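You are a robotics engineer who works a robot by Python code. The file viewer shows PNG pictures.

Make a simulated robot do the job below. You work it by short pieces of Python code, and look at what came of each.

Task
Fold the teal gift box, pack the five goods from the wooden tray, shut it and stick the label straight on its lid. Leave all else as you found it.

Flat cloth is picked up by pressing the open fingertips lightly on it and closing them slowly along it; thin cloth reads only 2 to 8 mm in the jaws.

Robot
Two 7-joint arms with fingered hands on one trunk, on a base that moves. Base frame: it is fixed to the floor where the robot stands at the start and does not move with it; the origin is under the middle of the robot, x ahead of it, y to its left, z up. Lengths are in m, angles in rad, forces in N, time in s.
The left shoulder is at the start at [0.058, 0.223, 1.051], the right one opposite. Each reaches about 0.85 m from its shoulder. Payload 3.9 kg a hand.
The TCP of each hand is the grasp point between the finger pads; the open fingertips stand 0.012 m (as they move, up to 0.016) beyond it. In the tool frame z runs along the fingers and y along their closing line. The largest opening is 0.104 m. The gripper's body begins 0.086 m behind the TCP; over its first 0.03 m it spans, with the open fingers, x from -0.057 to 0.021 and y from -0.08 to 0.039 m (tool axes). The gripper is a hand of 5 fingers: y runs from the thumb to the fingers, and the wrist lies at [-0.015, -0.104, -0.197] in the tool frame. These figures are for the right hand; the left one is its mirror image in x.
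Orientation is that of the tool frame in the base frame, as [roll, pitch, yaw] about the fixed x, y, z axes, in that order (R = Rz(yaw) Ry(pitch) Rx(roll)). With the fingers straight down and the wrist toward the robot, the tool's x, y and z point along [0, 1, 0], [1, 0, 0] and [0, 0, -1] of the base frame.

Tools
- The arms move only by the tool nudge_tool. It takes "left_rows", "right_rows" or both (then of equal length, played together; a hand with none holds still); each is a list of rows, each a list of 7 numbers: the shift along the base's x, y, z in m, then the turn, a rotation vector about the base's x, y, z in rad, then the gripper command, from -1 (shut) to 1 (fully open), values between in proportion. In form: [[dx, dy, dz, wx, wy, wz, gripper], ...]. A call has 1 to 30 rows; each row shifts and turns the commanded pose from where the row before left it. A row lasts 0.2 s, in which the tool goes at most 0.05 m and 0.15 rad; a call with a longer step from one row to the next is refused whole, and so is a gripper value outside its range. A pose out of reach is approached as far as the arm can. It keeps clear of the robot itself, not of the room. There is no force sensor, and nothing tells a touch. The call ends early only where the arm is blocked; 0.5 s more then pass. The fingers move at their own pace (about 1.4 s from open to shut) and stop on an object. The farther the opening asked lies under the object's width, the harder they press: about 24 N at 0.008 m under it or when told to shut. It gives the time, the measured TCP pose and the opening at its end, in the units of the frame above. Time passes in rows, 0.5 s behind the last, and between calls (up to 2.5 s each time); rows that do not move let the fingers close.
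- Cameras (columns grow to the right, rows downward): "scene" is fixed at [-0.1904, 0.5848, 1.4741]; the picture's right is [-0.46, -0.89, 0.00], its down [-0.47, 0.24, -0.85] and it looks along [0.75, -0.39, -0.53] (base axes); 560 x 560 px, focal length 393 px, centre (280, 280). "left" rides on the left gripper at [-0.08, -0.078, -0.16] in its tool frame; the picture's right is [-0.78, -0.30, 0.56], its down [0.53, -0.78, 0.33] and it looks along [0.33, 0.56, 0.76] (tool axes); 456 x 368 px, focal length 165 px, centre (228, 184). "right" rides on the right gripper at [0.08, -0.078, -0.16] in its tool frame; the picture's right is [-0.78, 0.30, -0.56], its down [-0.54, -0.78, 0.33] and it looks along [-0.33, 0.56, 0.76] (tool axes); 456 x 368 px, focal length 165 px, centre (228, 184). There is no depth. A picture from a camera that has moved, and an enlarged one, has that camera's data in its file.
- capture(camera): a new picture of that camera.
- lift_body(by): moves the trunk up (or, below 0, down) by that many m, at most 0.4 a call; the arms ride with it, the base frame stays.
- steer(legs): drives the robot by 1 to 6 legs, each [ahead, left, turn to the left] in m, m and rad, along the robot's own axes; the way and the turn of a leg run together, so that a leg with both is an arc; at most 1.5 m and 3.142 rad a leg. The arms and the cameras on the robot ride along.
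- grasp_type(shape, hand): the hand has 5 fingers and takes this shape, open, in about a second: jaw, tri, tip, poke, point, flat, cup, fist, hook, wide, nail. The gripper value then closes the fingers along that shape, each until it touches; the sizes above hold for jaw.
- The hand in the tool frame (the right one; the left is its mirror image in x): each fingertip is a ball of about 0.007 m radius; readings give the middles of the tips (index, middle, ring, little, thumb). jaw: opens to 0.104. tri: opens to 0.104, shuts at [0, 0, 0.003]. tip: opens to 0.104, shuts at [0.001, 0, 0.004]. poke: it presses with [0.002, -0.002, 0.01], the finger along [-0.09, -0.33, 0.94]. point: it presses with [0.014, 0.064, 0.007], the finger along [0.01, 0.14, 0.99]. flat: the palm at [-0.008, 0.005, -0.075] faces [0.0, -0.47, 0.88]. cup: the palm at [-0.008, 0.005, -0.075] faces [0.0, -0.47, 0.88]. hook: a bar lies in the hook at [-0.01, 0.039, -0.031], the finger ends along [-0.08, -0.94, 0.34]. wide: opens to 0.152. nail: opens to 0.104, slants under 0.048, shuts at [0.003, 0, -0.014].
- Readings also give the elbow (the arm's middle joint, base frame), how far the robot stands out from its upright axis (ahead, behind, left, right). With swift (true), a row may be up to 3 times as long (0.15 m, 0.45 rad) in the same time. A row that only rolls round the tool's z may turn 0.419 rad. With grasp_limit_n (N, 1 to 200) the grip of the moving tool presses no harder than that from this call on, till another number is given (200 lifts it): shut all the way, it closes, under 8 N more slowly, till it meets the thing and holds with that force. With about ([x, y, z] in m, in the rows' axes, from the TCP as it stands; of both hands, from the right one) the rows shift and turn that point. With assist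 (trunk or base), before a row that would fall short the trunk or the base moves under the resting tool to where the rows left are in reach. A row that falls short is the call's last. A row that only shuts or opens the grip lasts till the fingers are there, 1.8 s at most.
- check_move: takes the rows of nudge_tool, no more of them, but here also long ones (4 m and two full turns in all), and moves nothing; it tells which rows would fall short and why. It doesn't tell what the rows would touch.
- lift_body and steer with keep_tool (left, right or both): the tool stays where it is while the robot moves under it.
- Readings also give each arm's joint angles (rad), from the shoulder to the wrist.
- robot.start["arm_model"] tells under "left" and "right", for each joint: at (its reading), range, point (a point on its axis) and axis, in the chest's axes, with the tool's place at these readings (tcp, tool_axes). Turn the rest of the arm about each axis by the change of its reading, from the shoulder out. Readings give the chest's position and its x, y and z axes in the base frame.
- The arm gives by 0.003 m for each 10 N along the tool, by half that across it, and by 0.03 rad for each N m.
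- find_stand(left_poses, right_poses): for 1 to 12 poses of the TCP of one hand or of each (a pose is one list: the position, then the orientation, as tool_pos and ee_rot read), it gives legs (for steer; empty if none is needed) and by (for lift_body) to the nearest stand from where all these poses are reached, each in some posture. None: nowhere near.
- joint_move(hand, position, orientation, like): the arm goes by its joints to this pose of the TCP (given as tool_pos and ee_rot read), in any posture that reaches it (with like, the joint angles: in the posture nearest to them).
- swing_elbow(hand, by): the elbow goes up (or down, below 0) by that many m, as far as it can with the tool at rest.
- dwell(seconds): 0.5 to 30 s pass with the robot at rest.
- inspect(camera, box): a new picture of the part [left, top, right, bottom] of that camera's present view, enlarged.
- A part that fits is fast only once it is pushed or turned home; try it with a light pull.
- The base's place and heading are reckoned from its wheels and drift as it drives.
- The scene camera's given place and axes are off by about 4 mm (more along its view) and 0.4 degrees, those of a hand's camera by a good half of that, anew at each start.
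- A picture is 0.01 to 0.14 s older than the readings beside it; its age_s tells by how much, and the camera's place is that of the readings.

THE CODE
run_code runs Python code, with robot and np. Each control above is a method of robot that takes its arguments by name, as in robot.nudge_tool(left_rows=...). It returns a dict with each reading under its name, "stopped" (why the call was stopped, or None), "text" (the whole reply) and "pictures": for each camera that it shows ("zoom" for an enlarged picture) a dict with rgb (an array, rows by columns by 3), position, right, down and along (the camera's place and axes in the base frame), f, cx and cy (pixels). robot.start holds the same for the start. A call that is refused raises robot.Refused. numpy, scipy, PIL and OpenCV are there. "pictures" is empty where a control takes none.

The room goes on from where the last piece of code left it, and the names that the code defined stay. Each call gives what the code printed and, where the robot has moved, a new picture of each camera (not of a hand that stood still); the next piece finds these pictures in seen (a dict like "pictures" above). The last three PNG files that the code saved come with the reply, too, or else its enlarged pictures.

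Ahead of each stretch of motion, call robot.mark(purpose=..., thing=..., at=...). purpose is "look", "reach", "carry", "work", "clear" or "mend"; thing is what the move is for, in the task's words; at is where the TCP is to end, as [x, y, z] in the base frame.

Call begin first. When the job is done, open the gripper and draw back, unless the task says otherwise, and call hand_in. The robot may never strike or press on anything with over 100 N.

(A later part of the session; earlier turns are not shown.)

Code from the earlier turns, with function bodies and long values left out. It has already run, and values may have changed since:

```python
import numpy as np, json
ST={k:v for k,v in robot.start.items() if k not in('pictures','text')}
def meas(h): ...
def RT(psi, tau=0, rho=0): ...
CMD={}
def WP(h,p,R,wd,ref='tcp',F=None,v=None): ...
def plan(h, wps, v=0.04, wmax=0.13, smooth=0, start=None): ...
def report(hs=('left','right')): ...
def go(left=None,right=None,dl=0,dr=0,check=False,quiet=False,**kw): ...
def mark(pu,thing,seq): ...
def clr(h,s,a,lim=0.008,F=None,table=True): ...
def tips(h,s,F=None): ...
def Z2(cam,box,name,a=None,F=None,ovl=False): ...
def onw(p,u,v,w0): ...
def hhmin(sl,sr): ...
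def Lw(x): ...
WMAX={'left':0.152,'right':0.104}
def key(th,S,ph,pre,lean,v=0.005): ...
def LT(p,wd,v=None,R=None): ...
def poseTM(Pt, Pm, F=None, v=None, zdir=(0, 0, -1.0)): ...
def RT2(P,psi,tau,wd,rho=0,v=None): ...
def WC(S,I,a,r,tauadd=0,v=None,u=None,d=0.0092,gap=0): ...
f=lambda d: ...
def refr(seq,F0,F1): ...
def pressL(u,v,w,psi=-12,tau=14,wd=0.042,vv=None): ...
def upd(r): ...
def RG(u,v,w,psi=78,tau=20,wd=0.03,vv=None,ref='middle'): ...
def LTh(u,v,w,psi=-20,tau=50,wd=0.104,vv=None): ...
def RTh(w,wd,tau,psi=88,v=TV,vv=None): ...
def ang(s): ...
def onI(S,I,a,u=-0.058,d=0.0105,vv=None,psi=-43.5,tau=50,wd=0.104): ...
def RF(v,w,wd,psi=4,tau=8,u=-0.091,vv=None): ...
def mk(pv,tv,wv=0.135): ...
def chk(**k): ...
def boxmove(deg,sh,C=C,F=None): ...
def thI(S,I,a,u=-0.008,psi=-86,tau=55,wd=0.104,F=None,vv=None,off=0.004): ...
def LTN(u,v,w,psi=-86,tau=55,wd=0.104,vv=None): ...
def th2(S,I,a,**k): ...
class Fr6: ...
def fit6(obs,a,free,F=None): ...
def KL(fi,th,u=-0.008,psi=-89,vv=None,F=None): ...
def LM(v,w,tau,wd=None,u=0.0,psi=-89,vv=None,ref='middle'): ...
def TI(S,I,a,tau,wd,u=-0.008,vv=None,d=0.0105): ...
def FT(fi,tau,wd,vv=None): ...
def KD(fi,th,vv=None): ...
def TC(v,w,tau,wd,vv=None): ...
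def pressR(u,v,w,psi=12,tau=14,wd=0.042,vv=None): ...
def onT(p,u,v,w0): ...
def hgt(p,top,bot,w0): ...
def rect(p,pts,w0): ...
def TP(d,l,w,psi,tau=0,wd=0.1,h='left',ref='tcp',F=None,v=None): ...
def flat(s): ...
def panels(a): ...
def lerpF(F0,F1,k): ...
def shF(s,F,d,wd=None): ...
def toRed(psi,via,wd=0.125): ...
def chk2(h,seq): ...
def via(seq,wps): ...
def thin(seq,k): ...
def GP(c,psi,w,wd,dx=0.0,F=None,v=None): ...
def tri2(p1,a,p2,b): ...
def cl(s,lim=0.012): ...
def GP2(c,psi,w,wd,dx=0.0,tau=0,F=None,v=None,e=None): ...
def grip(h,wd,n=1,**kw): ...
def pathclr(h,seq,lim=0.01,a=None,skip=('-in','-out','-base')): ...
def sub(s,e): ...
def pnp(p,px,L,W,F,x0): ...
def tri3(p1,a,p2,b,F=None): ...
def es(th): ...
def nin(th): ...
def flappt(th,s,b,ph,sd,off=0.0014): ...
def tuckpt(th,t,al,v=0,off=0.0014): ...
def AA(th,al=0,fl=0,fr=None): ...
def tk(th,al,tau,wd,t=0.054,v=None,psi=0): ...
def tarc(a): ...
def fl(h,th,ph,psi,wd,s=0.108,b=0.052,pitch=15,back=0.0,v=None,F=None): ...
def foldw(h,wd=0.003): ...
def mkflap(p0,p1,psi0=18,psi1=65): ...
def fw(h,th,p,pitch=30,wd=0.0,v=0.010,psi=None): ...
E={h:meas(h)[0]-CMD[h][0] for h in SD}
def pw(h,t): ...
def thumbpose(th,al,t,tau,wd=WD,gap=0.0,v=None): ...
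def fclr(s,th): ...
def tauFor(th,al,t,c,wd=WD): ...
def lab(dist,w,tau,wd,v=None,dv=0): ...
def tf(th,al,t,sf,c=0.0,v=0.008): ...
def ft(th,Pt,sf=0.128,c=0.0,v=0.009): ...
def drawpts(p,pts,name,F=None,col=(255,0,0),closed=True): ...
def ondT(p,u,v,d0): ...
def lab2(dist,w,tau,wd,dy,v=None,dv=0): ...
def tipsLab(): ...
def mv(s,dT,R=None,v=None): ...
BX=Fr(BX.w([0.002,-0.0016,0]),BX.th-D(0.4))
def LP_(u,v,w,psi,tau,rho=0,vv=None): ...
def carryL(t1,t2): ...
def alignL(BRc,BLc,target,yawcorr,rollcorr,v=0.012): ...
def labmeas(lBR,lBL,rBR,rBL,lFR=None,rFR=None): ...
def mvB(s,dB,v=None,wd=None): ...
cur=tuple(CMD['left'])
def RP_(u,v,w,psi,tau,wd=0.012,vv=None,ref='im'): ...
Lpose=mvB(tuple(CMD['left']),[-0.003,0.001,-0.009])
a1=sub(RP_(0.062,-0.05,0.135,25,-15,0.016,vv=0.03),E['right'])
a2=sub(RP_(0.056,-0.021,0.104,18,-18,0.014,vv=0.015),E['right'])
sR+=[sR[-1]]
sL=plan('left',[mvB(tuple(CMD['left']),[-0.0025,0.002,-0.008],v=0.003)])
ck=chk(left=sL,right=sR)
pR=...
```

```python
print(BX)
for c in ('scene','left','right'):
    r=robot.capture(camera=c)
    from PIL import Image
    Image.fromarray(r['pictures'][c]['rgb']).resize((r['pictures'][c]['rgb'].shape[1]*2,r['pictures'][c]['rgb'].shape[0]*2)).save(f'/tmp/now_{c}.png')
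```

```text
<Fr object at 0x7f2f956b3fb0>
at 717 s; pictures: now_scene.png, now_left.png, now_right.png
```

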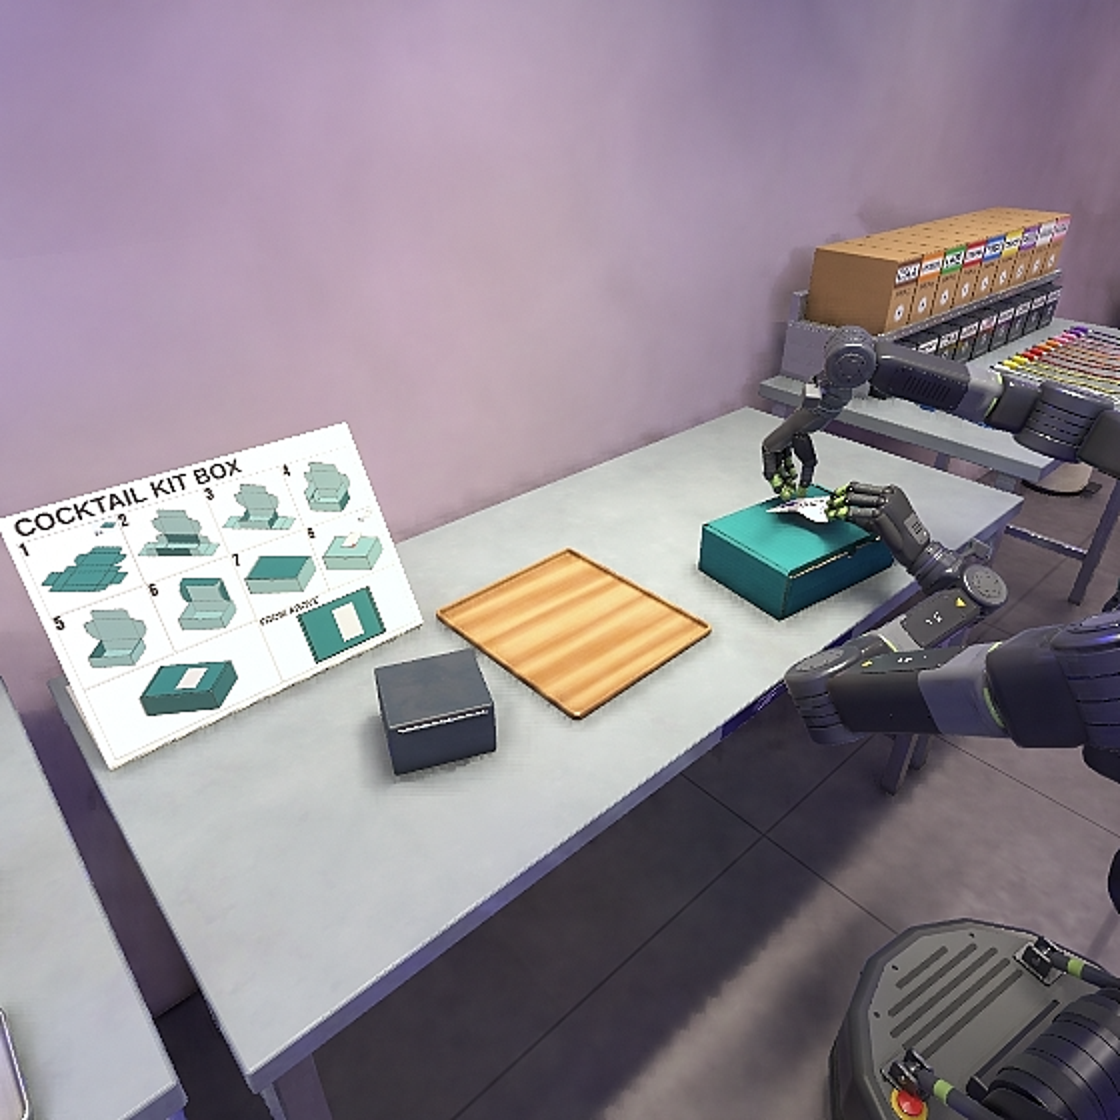

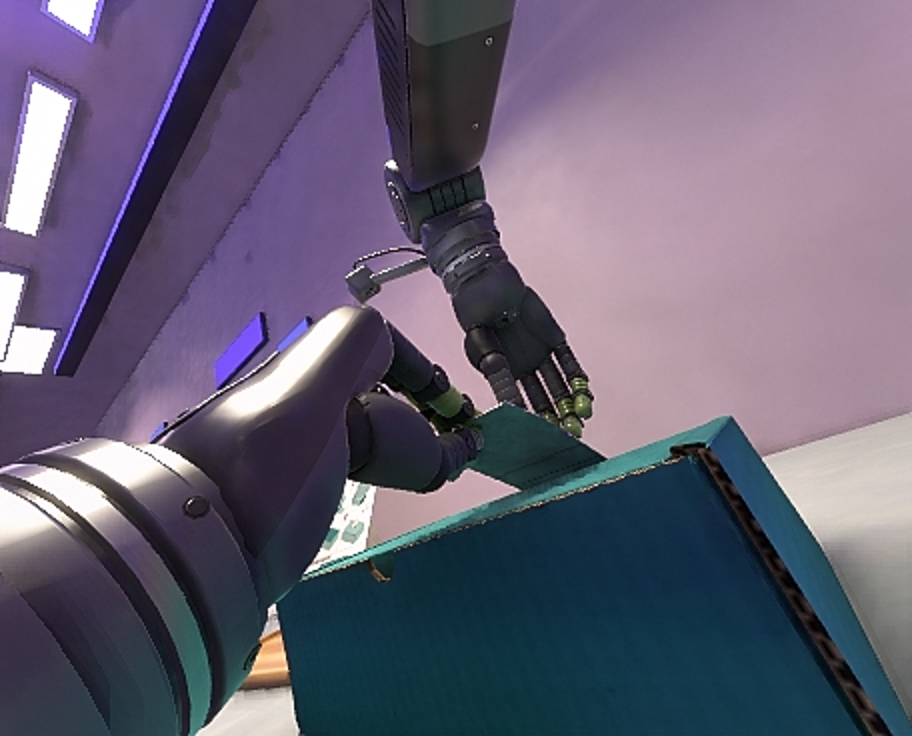

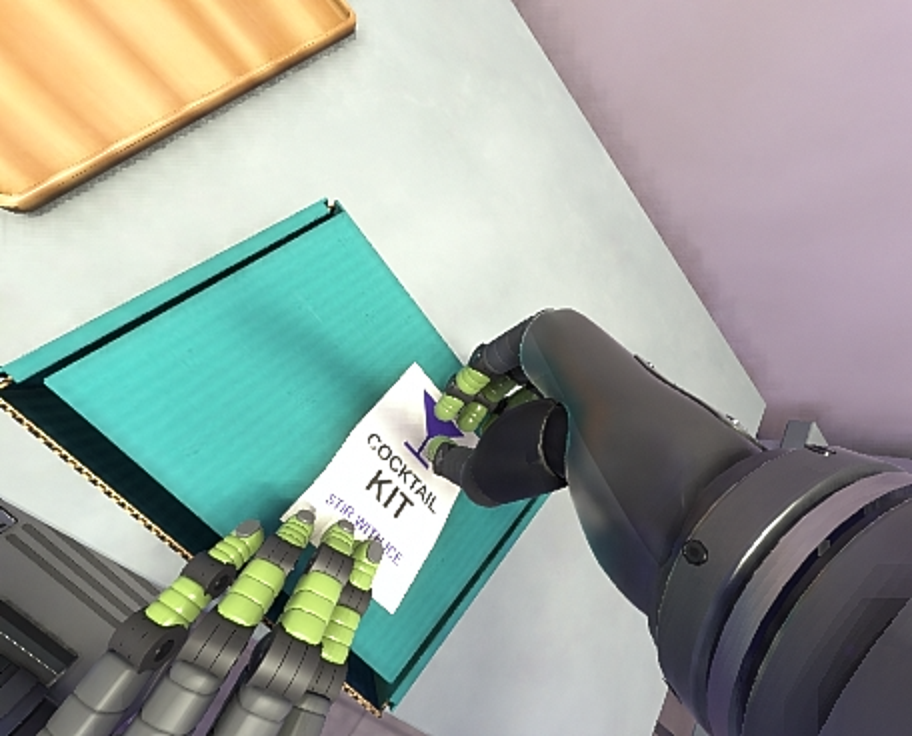

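```python
pS=Z2('scene',[340,220,460,320],'/tmp/a.png')
pR=Z2('right',[130,150,290,320],'/tmp/b.png')
pL=Z2('left',[210,170,330,270],'/tmp/c.png')
print([p['rgb'].shape for p in (pS,pR,pL)])
print(tips('right',CMD['right']),tips('left',CMD['left']))
```

```text
[(560, 560, 3), (368, 456, 3), (368, 456, 3)]
{'thumb': array([ 0.03 , -0.023,  0.113]), 'index': array([ 0.053, -0.009,  0.103]), 'middle': array([ 0.059, -0.025,  0.103]), 'ring': array([ 0.066, -0.04 ,  0.106])} {'thumb': array([-0.032, -0.019,  0.116]), 'index': array([-0.028, -0.023,  0.13 ]), 'middle': array([-0.031, -0.007,  0.129]), 'ring': array([-0.038,  0.009,  0.129])}
at 717 s; pictures: a.png, b.png, c.png
```

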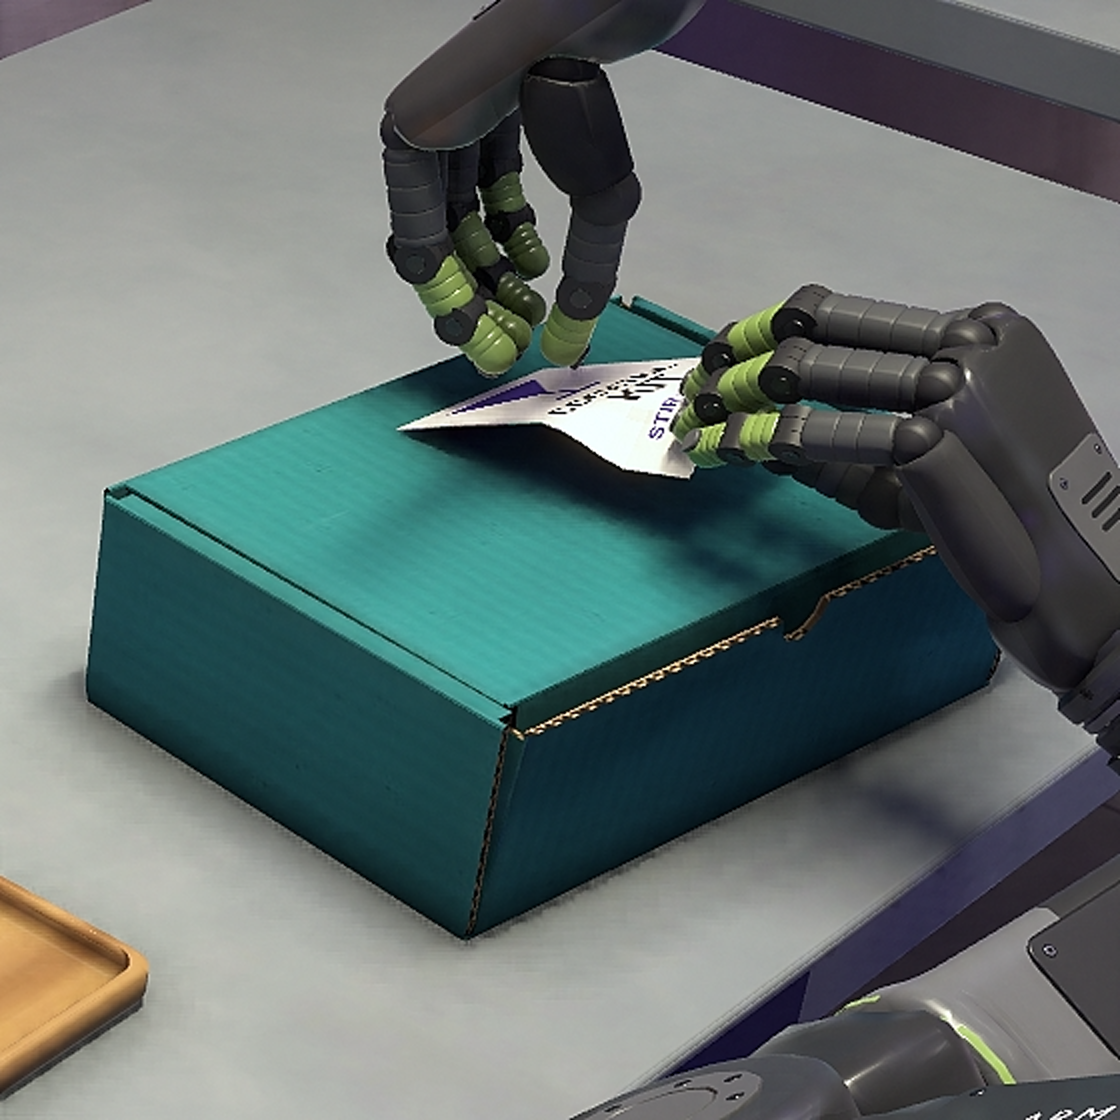

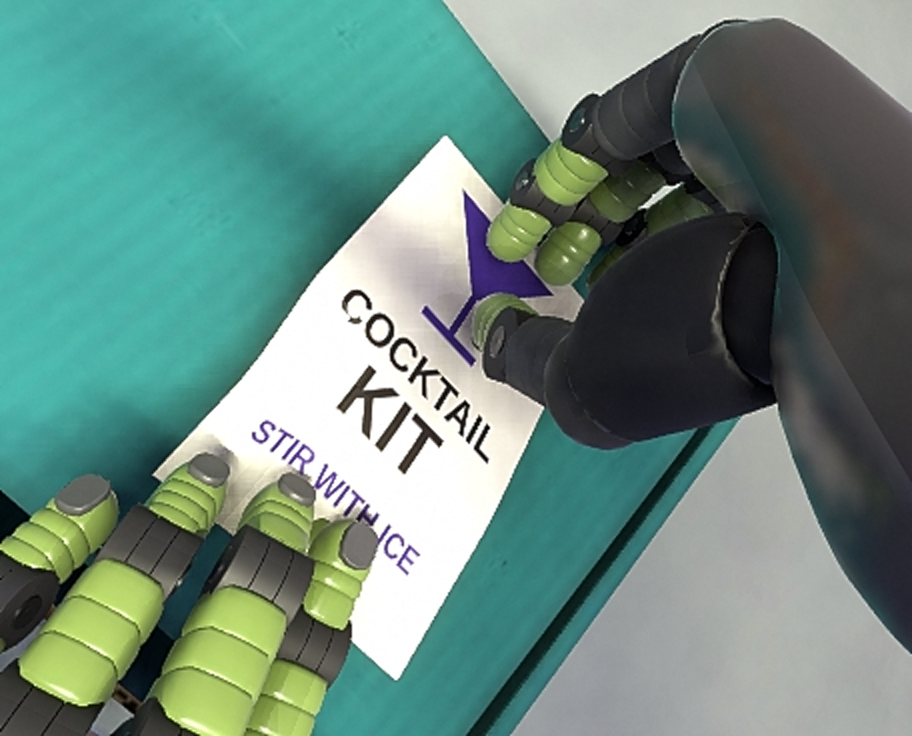

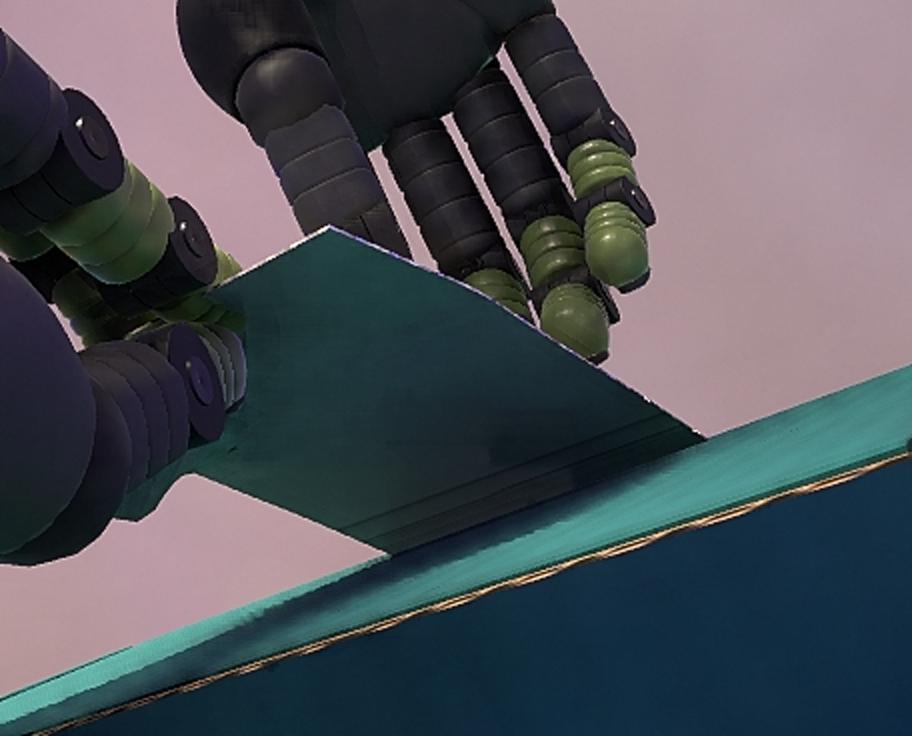

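```python
print('R BL',onw(pR,446,135,0.081).round(4),' R far-edge pt',onw(pR,575,290,0.081).round(4), onw(pR,500,199,0.081).round(4))
print('R hinge edge',onw(pR,444,2,0.081).round(4),onw(pR,548,138,0.081).round(4))
print('S BL',onw(pS,397,430,0.081).round(4), 'S edge', onw(pS,520,366,0.081).round(4))
print(tri3(pR,(446,135),pS,(397,430)))
print('L',onw(pL,388,555,0.081).round(4),onw(pL,707,438,0.081).round(4))
print(tri3(pR,(446,135),pL,(388,555)))
print(tri3(pR,(397,680),pL,(330,227)))
print('lid corners S',onw(pS,121,489,0.081).round(4),onw(pS,516,707,0.081).round(4),onw(pS,617,301,0.081).round(4))
```

```text
R BL [0.0652 0.0184 0.081 ]  R far-edge pt [ 0.0664 -0.0481  0.081 ] [ 0.0659 -0.0081  0.081 ]
R hinge edge [0.0918 0.0501 0.081 ] [ 0.0919 -0.0044  0.081 ]
S BL [0.0627 0.0204 0.081 ] S edge [ 0.0719 -0.0497  0.081 ]
(array([0.0658, 0.0182, 0.0793]), np.float64(1.0))
L [ 0.0293 -0.0063  0.081 ] [ 0.0482 -0.0652  0.081 ]
(array([0.0656, 0.0182, 0.0799]), np.float64(0.6))
(array([-0.0373, -0.0599,  0.124 ]), np.float64(1.2))
lid corners S [0.0845 0.1254 0.081 ] [-0.0797  0.1193  0.081 ] [ 0.0875 -0.1174  0.081 ]
at 717 s; pictures: none, as the robot has not moved
```

```python
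E['right']=meas('right')[0]-CMD['right'][0]
s1=sub(RP_(0.055,-0.021,0.092,18,-18,0.014,0.008),E['right'])
s2=sub(RP_(0.055,-0.021,0.0855,18,-18,0.014,0.004),E['right'])
seq=plan('right',[s1,s2]);seq.append(seq[-1])
print(len(seq),chk(right=seq))
mark('work','label',seq)
go(right=seq)
print('err',(BX.R.T@(meas('right')[0]-CMD['right'][0]-E['right'])*1000).round(1))
pS=Z2('scene',[340,220,460,320],'/tmp/a.png')
pR=Z2('right',[130,150,290,320],'/tmp/b.png')
pL=Z2('left',[210,170,330,270],'/tmp/c.png')
```

```text
5 every row is in reach
left tcp [-0.0316 -0.0244  0.1238] err mm [ 1.8 -5.4  0.1] rot deg [0.  0.1 0.2] w 0.0001 elbow [-0.26   0.241  0.043] q [1.056, 0.075, -1.47, 1.665, -1.161, -1.77, 1.47]
    idx [-0.0262 -0.0292  0.1255] mid [-0.0291 -0.0124  0.1275] thumb [-0.0309 -0.0247  0.1171]
right tcp [ 0.0442 -0.0218  0.0957] err mm [ 1.8 -1.4  2.8] rot deg [-0.  -0.2  0.3] w 0.0128 elbow [-0.209 -0.247  0.254] q [1.737, 0.157, -1.314, 1.014, 1.279, -1.489, 0.466]
    idx [ 0.0522 -0.0132  0.0875] mid [ 0.0591 -0.0291  0.0875] thumb [ 0.029  -0.0268  0.0981]
t 718.6 chest [0.0153, -0.2904, 1.0582]
err [1.5 0.6 2.1]
at 719 s; pictures: scene, right, a.png, b.png, c.png
```

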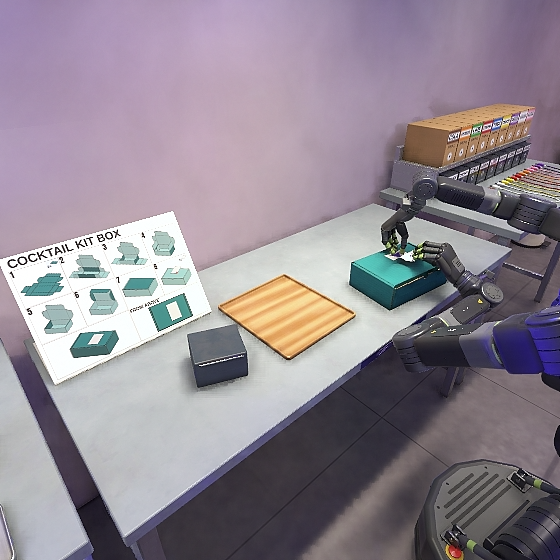

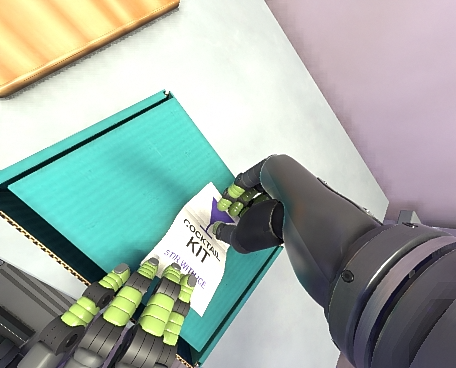

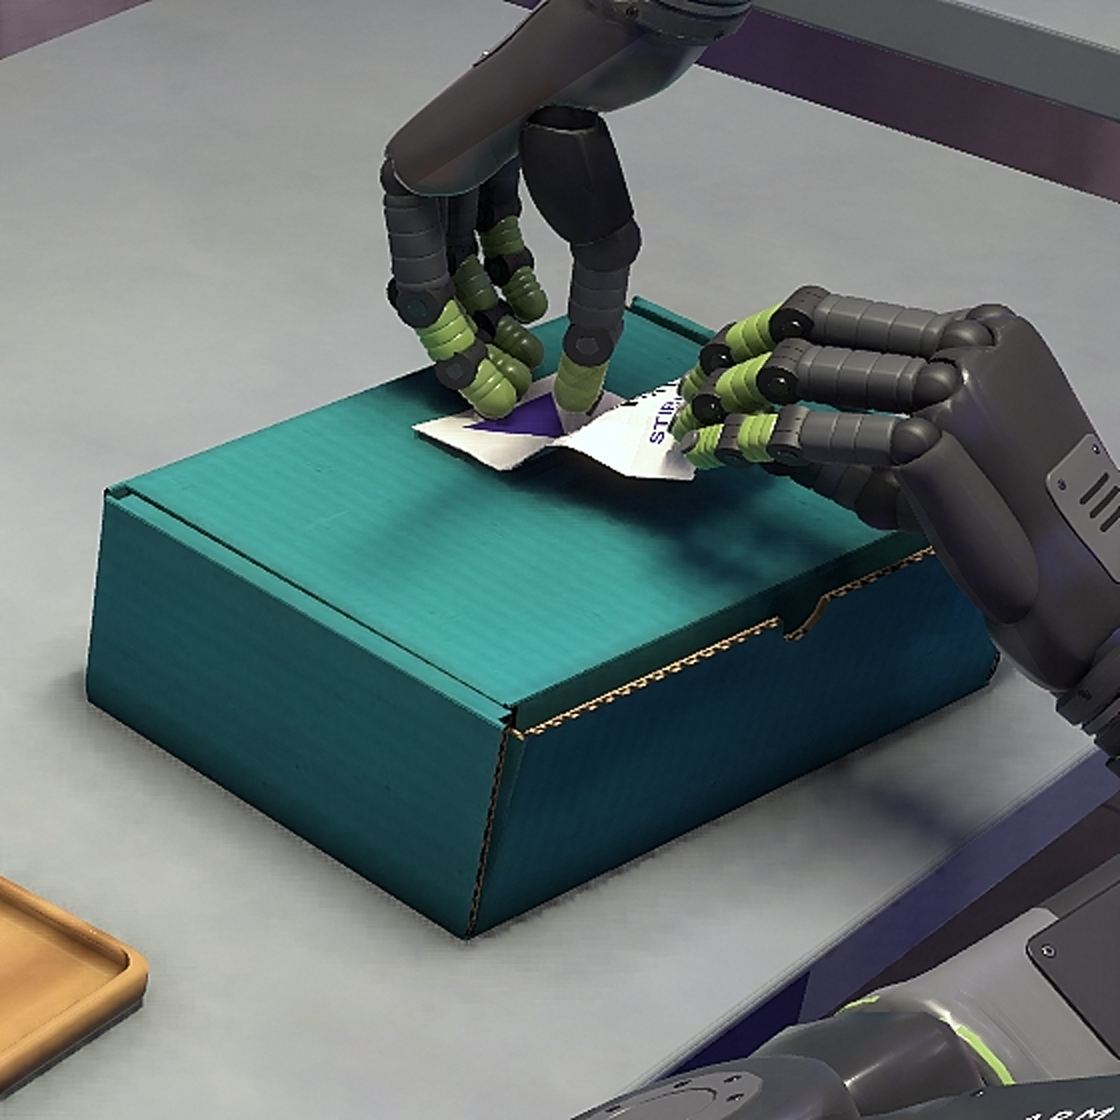

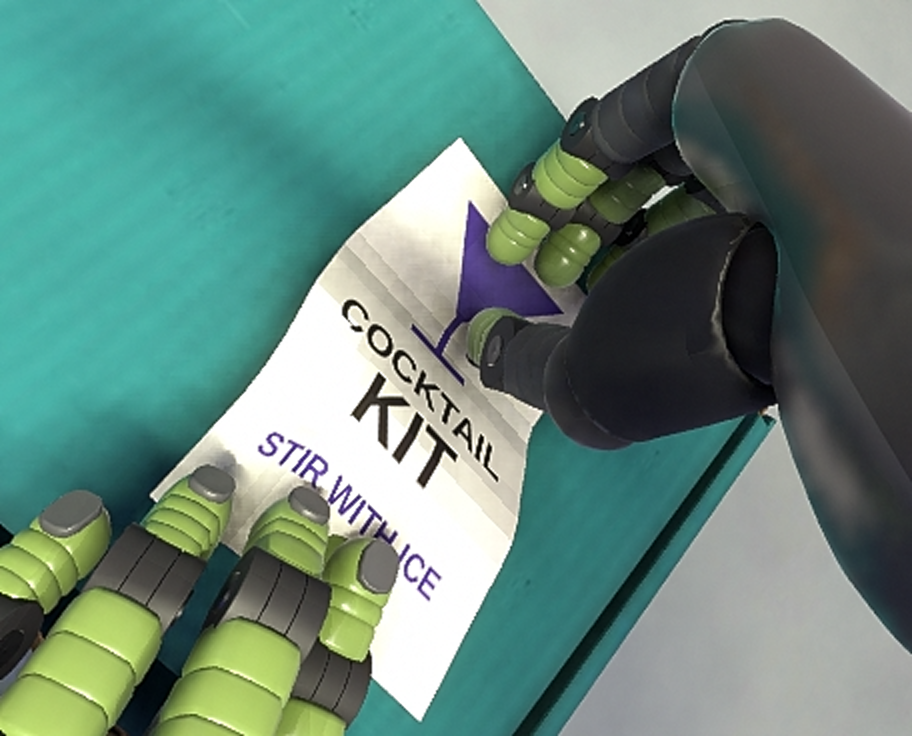

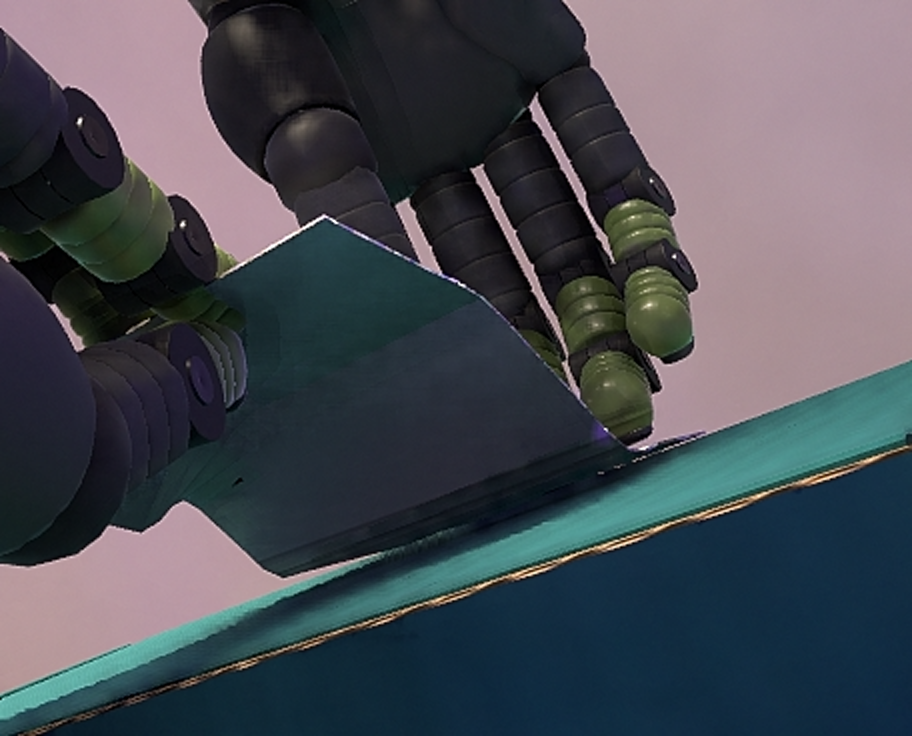

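```python
w=0.0815
a=onw(pR,459,138,w);b=onw(pR,583,292,w);c=onw(pR,352,236,w)
print(a.round(4),b.round(4),c.round(4),'yaw far',np.degrees(np.arctan2((b-a)[0],-(b-a)[1])).round(2),'yaw left',np.degrees(np.arctan2((a-c)[1],(a-c)[0])).round(2))
print(tri3(pR,(459,138),pS,(413,427)),tri3(pR,(345,243),pS,(501,470)))
print(tri3(pR,(421,720),pL,(325,215)))
h1=onw(pR,478,2,0.081);h2=onw(pR,562,116,0.081);print(h1.round(4),h2.round(4))
pR2=Z2('right',[190,160,300,250],'/tmp/b.png')
```

```text
[0.0611 0.0166 0.0815] [ 0.0614 -0.0437  0.0815] [0.0211 0.0157 0.0815] yaw far 0.27 yaw left 1.2
(array([0.0608, 0.0167, 0.0823]), np.float64(1.3)) (array([0.0183, 0.016 , 0.0842]), np.float64(2.1))
(array([-0.0365, -0.0594,  0.1254]), np.float64(1.3))
[0.0919 0.0429 0.081 ] [0.0916 0.0007 0.081 ]
at 719 s; pictures: b.png
```

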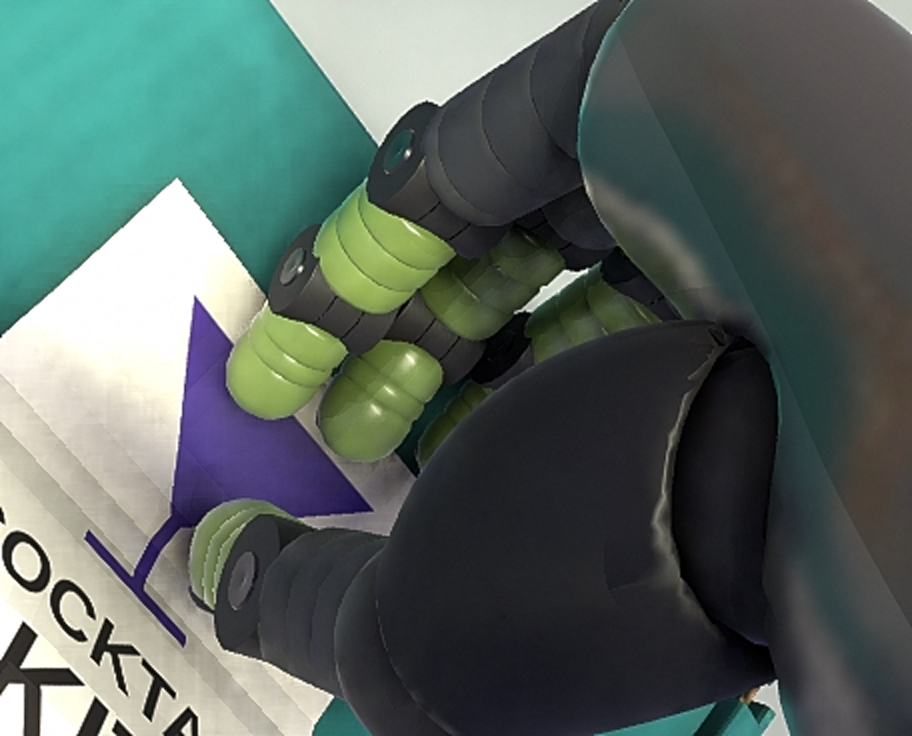

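```python
print(WMAX, CMD['left'][2], BX.b(CMD['left'][0]).round(4))
print(ST.keys() if hasattr(ST,'keys') else ST)
```

```text
{'left': 0.152, 'right': 0.104} 0.0 [-0.0334 -0.019   0.1237]
dict_keys(['stopped', 'time_s', 'left_tool_pos', 'left_ee_rot', 'left_width', 'left_shape', 'left_fingertips', 'left_joint angles', 'left_elbow', 'right_tool_pos', 'right_ee_rot', 'right_width', 'right_shape', 'right_fingertips', 'right_joint angles', 'right_elbow', 'trunk travel left (down, up)', 'robot x, y, heading', 'stands out', 'chest position', 'chest axes', 'arm_model', "left joints allow a turn about the tool's z of", "right joints allow a turn about the tool's z of", 'taken'])
at 719 s; pictures: none, as the robot has not moved
```

```python
print(ST['robot x, y, heading'],ST['chest position'],BX.w([0,0,0]).round(3),np.round(BX.R,3))
c=tuple(CMD['left'])+(None,)
def lexit(dB,psi,tau,wd):
    R=BX.R@RT(psi,tau)
    return (c[0]+BX.R@np.array(dB),R,wd,0.04)
w0=mvB(c,[0,0,0.004],0.01,0.012)
w1=mvB(c,[-0.02,0,0.008],0.015,0.022)
w2=mvB(c,[-0.05,0.004,0.014],0.03,0.03)
Aa=AA(0,85,90)
for dB,psi,tau in (([-0.09,0.10,0.06],12,80),([-0.08,0.15,0.08],0,75),([-0.07,0.18,0.08],-5,70),([-0.06,0.2,0.10],0,60)):
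    seq=plan('left',[w0,w1,w2,lexit(dB,psi,tau,0.06)],smooth=1)
    print(dB,len(seq),chk(left=seq),pathclr('left',seq,0.012,Aa),min(hhmin(s,CMD['right']) for s in seq))
print(np.round(BX.R.T@CMD['left'][1],3),np.round(RT(12,80),3))
```

```text
[-0.0072, -0.2941, 0.083] [0.0153, -0.2904, 1.0582] [ 0.577 -0.243  0.801] [[ 0.991 -0.131  0.   ]
 [ 0.131  0.991  0.   ]
 [ 0.     0.     1.   ]]
[-0.09, 0.1, 0.06] 7 every row is in reach {} (np.float64(0.04), np.str_('index'), np.str_('thumb'))
[-0.08, 0.15, 0.08] 8 every row is in reach {} (np.float64(0.04), np.str_('index'), np.str_('thumb'))
[-0.07, 0.18, 0.08] 8 left hand would fall short: row 8 (row 8: joint 4 at its end (1 is at the shoulder); short by 0.027 m and 0.052 rad; the last pose is in reach with the trunk moved by 0.0 {} (np.float64(0.042), np.str_('index'), np.str_('thumb'))
[-0.06, 0.2, 0.1] 9 left hand would fall short: row 8, 9 (row 8: joint 4 at its end (1 is at the shoulder); short by 0.007 m and 0.017 rad; the last pose is in reach with the trunk moved by  {} (np.float64(0.041), np.str_('index'), np.str_('thumb'))
[[-0.218  0.167  0.962]
 [ 0.972  0.129  0.198]
 [-0.091  0.978 -0.19 ]] [[-0.208  0.17   0.963]
 [ 0.978  0.036  0.205]
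 [ 0.     0.985 -0.174]]
at 719 s; pictures: scene
```

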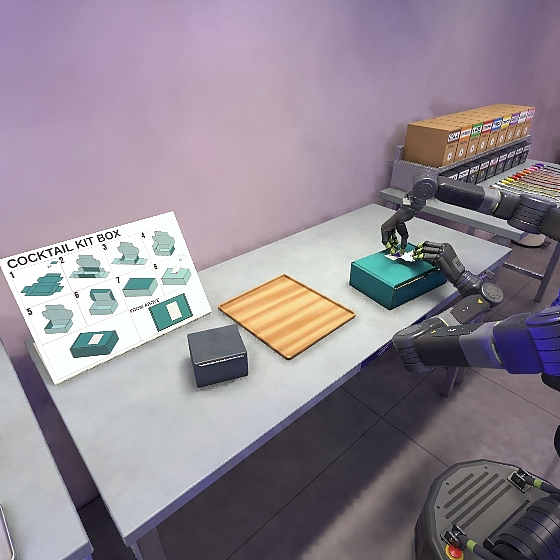

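```python
seq=plan('left',[mvB(c,[0,0,0.004],0.01,0.012),mvB(c,[-0.012,0,0.008],0.012,0.022),mvB(c,[-0.045,0.004,0.014],0.02,0.03)])
print(len(seq),chk(left=seq),pathclr('left',seq,0.012,Aa))
mark('clear','label',seq)
go(left=seq,grasp_limit_n=200)
pS=Z2('scene',[340,220,460,320],'/tmp/a.png')
pR=Z2('right',[120,150,300,340],'/tmp/b.png')
pL=Z2('left',[190,140,340,270],'/tmp/c.png')
```

```text
4 every row is in reach {}
left tcp [-0.0763 -0.0195  0.1376] err mm [ 2.  -4.6 -0.1] rot deg [0.  0.1 0.2] w 0.0349 elbow [-0.286  0.239  0.015] q [0.93, 0.066, -1.405, 1.817, -1.306, -1.745, 1.309]
    idx [-0.0684 -0.0223  0.159 ] mid [-0.0718 -0.0053  0.1582] thumb [-0.0785 -0.0212  0.11  ]
right tcp [ 0.045  -0.0234  0.0956] err mm [ 2.6 -3.   2.7] rot deg [ 0.1 -0.2  0.3] w 0.0133 elbow [-0.209 -0.247  0.254] q [1.737, 0.155, -1.314, 1.012, 1.279, -1.487, 0.464]
    idx [ 0.0548 -0.014   0.0874] mid [ 0.0599 -0.0308  0.0874] thumb [ 0.0298 -0.0284  0.098 ]
t 720.7 chest [0.0155, -0.2912, 1.0568]
at 721 s; pictures: scene, left, a.png, b.png, c.png
```

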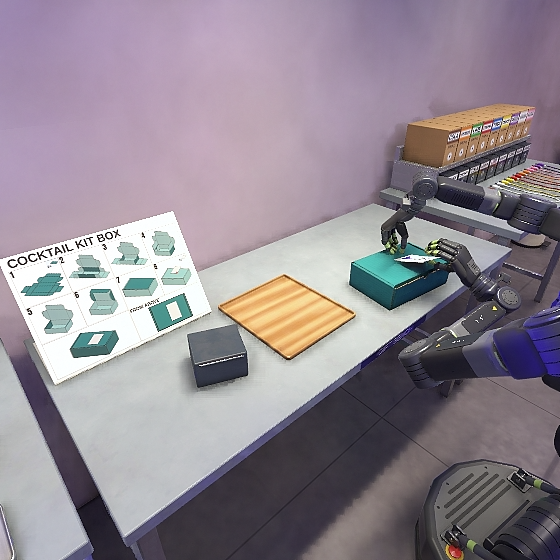

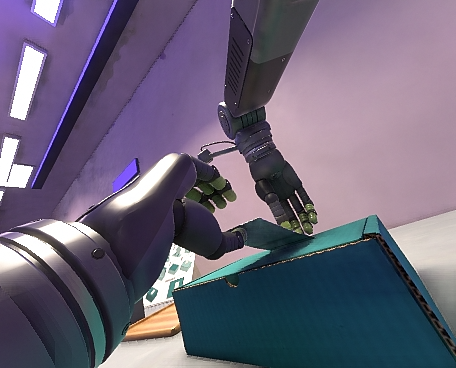

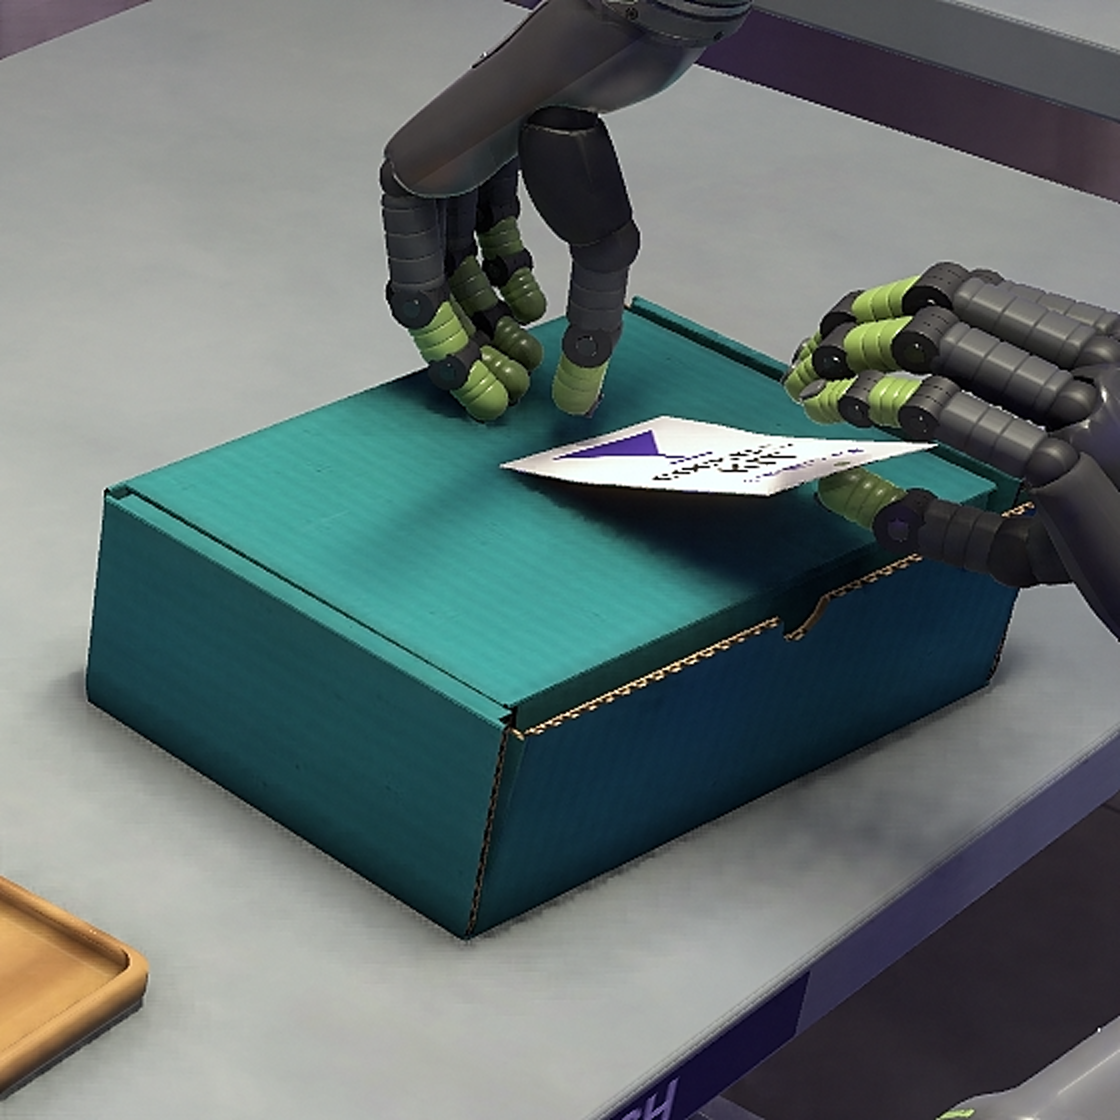

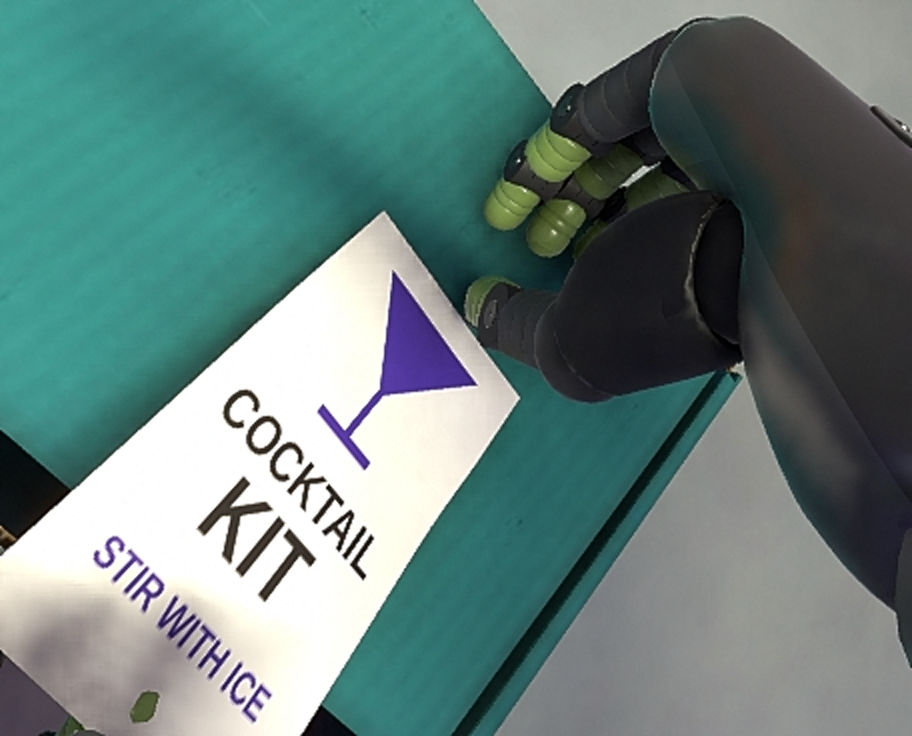

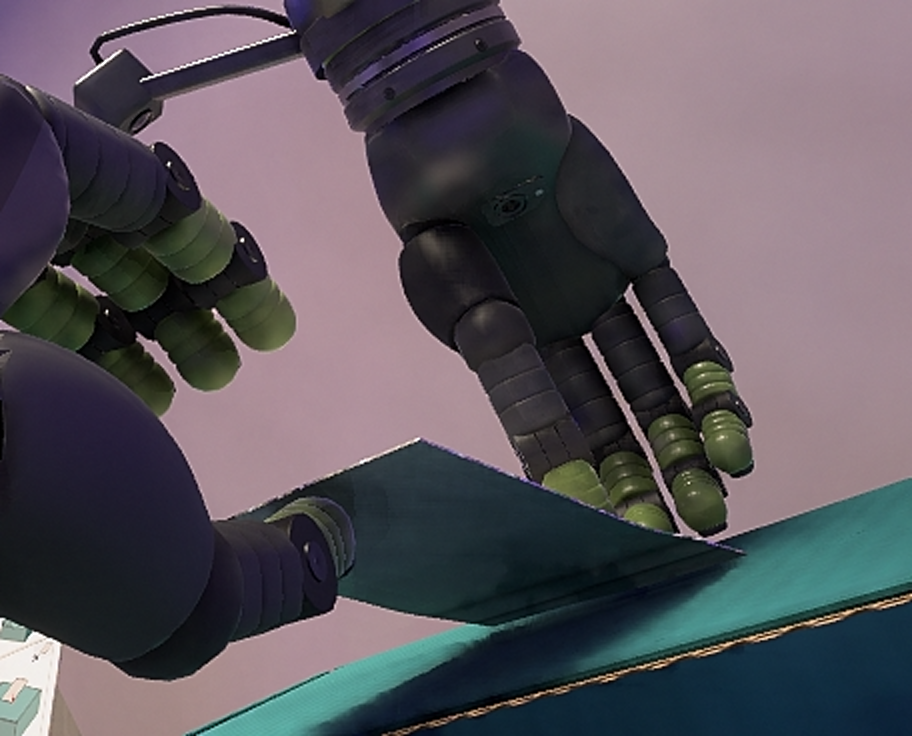

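```python
print('BL',tri3(pR,(385,211),pS,(499,466)),'BR',tri3(pR,(520,398),pS,(665,416)),tri3(pR,(520,398),pL,(745,552)))
print('FR',tri3(pS,(938,445),pL,(419,439)))
pR2=Z2('right',[70,250,230,368],'/tmp/b.png')
pS2=Z2('scene',[388,240,448,285],'/tmp/a.png')
pL2=Z2('left',[205,200,285,265],'/tmp/c.png')
```

```text
BL (array([0.0263, 0.0113, 0.081 ]), np.float64(0.5)) BR (array([ 0.0201, -0.0639,  0.08  ]), np.float64(0.0)) (array([ 0.0202, -0.0643,  0.0792]), np.float64(0.5))
FR (array([-0.0859, -0.056 ,  0.1189]), np.float64(0.5))
at 721 s; pictures: b.png, a.png, c.png
```

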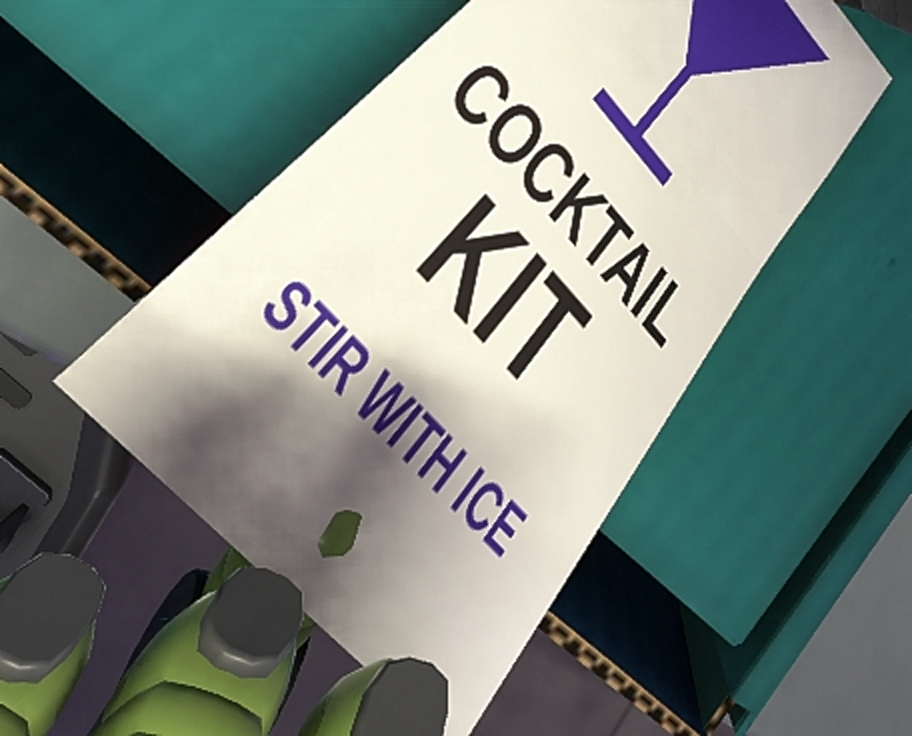

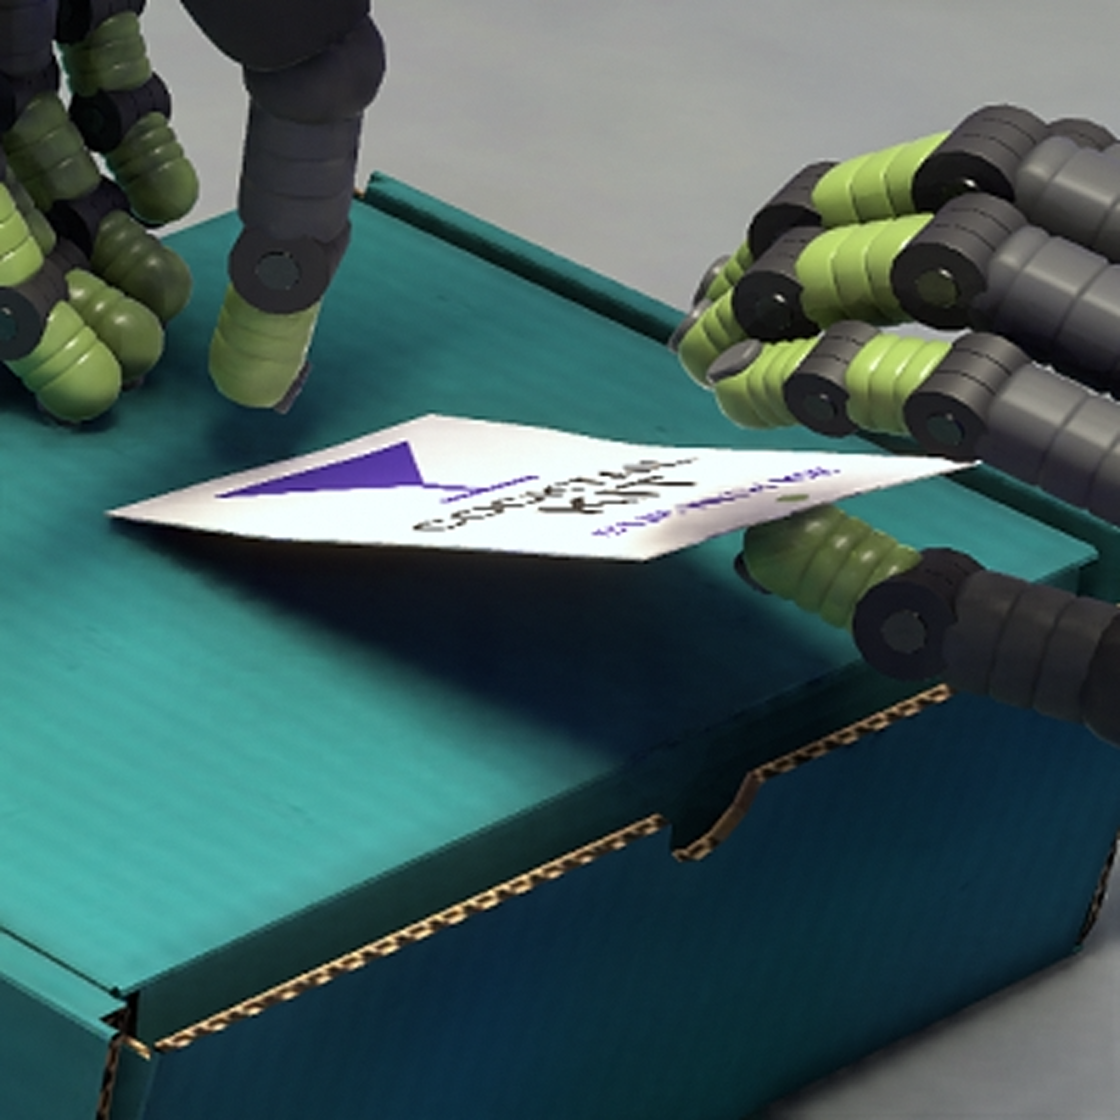

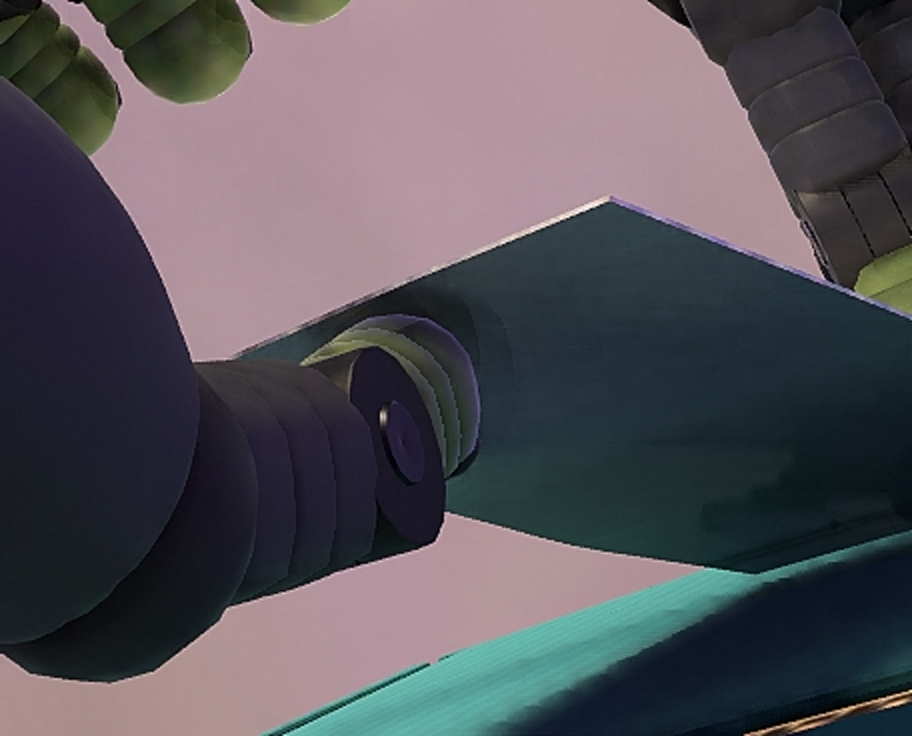

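```python
print('index nail',onw(pS2,72,424,0.080).round(4),'middle nail',onw(pS2,130,388,0.080).round(4))
print('BL',onw(pS2,106,514,0.080).round(4),'BR',onw(pS2,430,414,0.080).round(4))
pS3=Z2('scene',[380,232,410,262],'/tmp/a.png')
pL3=Z2('left',[285,205,325,245],'/tmp/c.png')
print(ST['right_fingertips'])
```

```text
index nail [ 0.0514 -0.0097  0.08  ] middle nail [ 0.0549 -0.0277  0.08  ]
BL [0.0263 0.0095 0.08  ] BR [ 0.0199 -0.0627  0.08  ]
[[0.0058, 0.0142, 0.0041], [-0.0117, 0.0138, 0.0042], [-0.029, 0.0146, 0.0], [-0.0418, 0.0171, -0.0121], [0.0, -0.016, 0.0026]]
at 721 s; pictures: a.png, c.png
```

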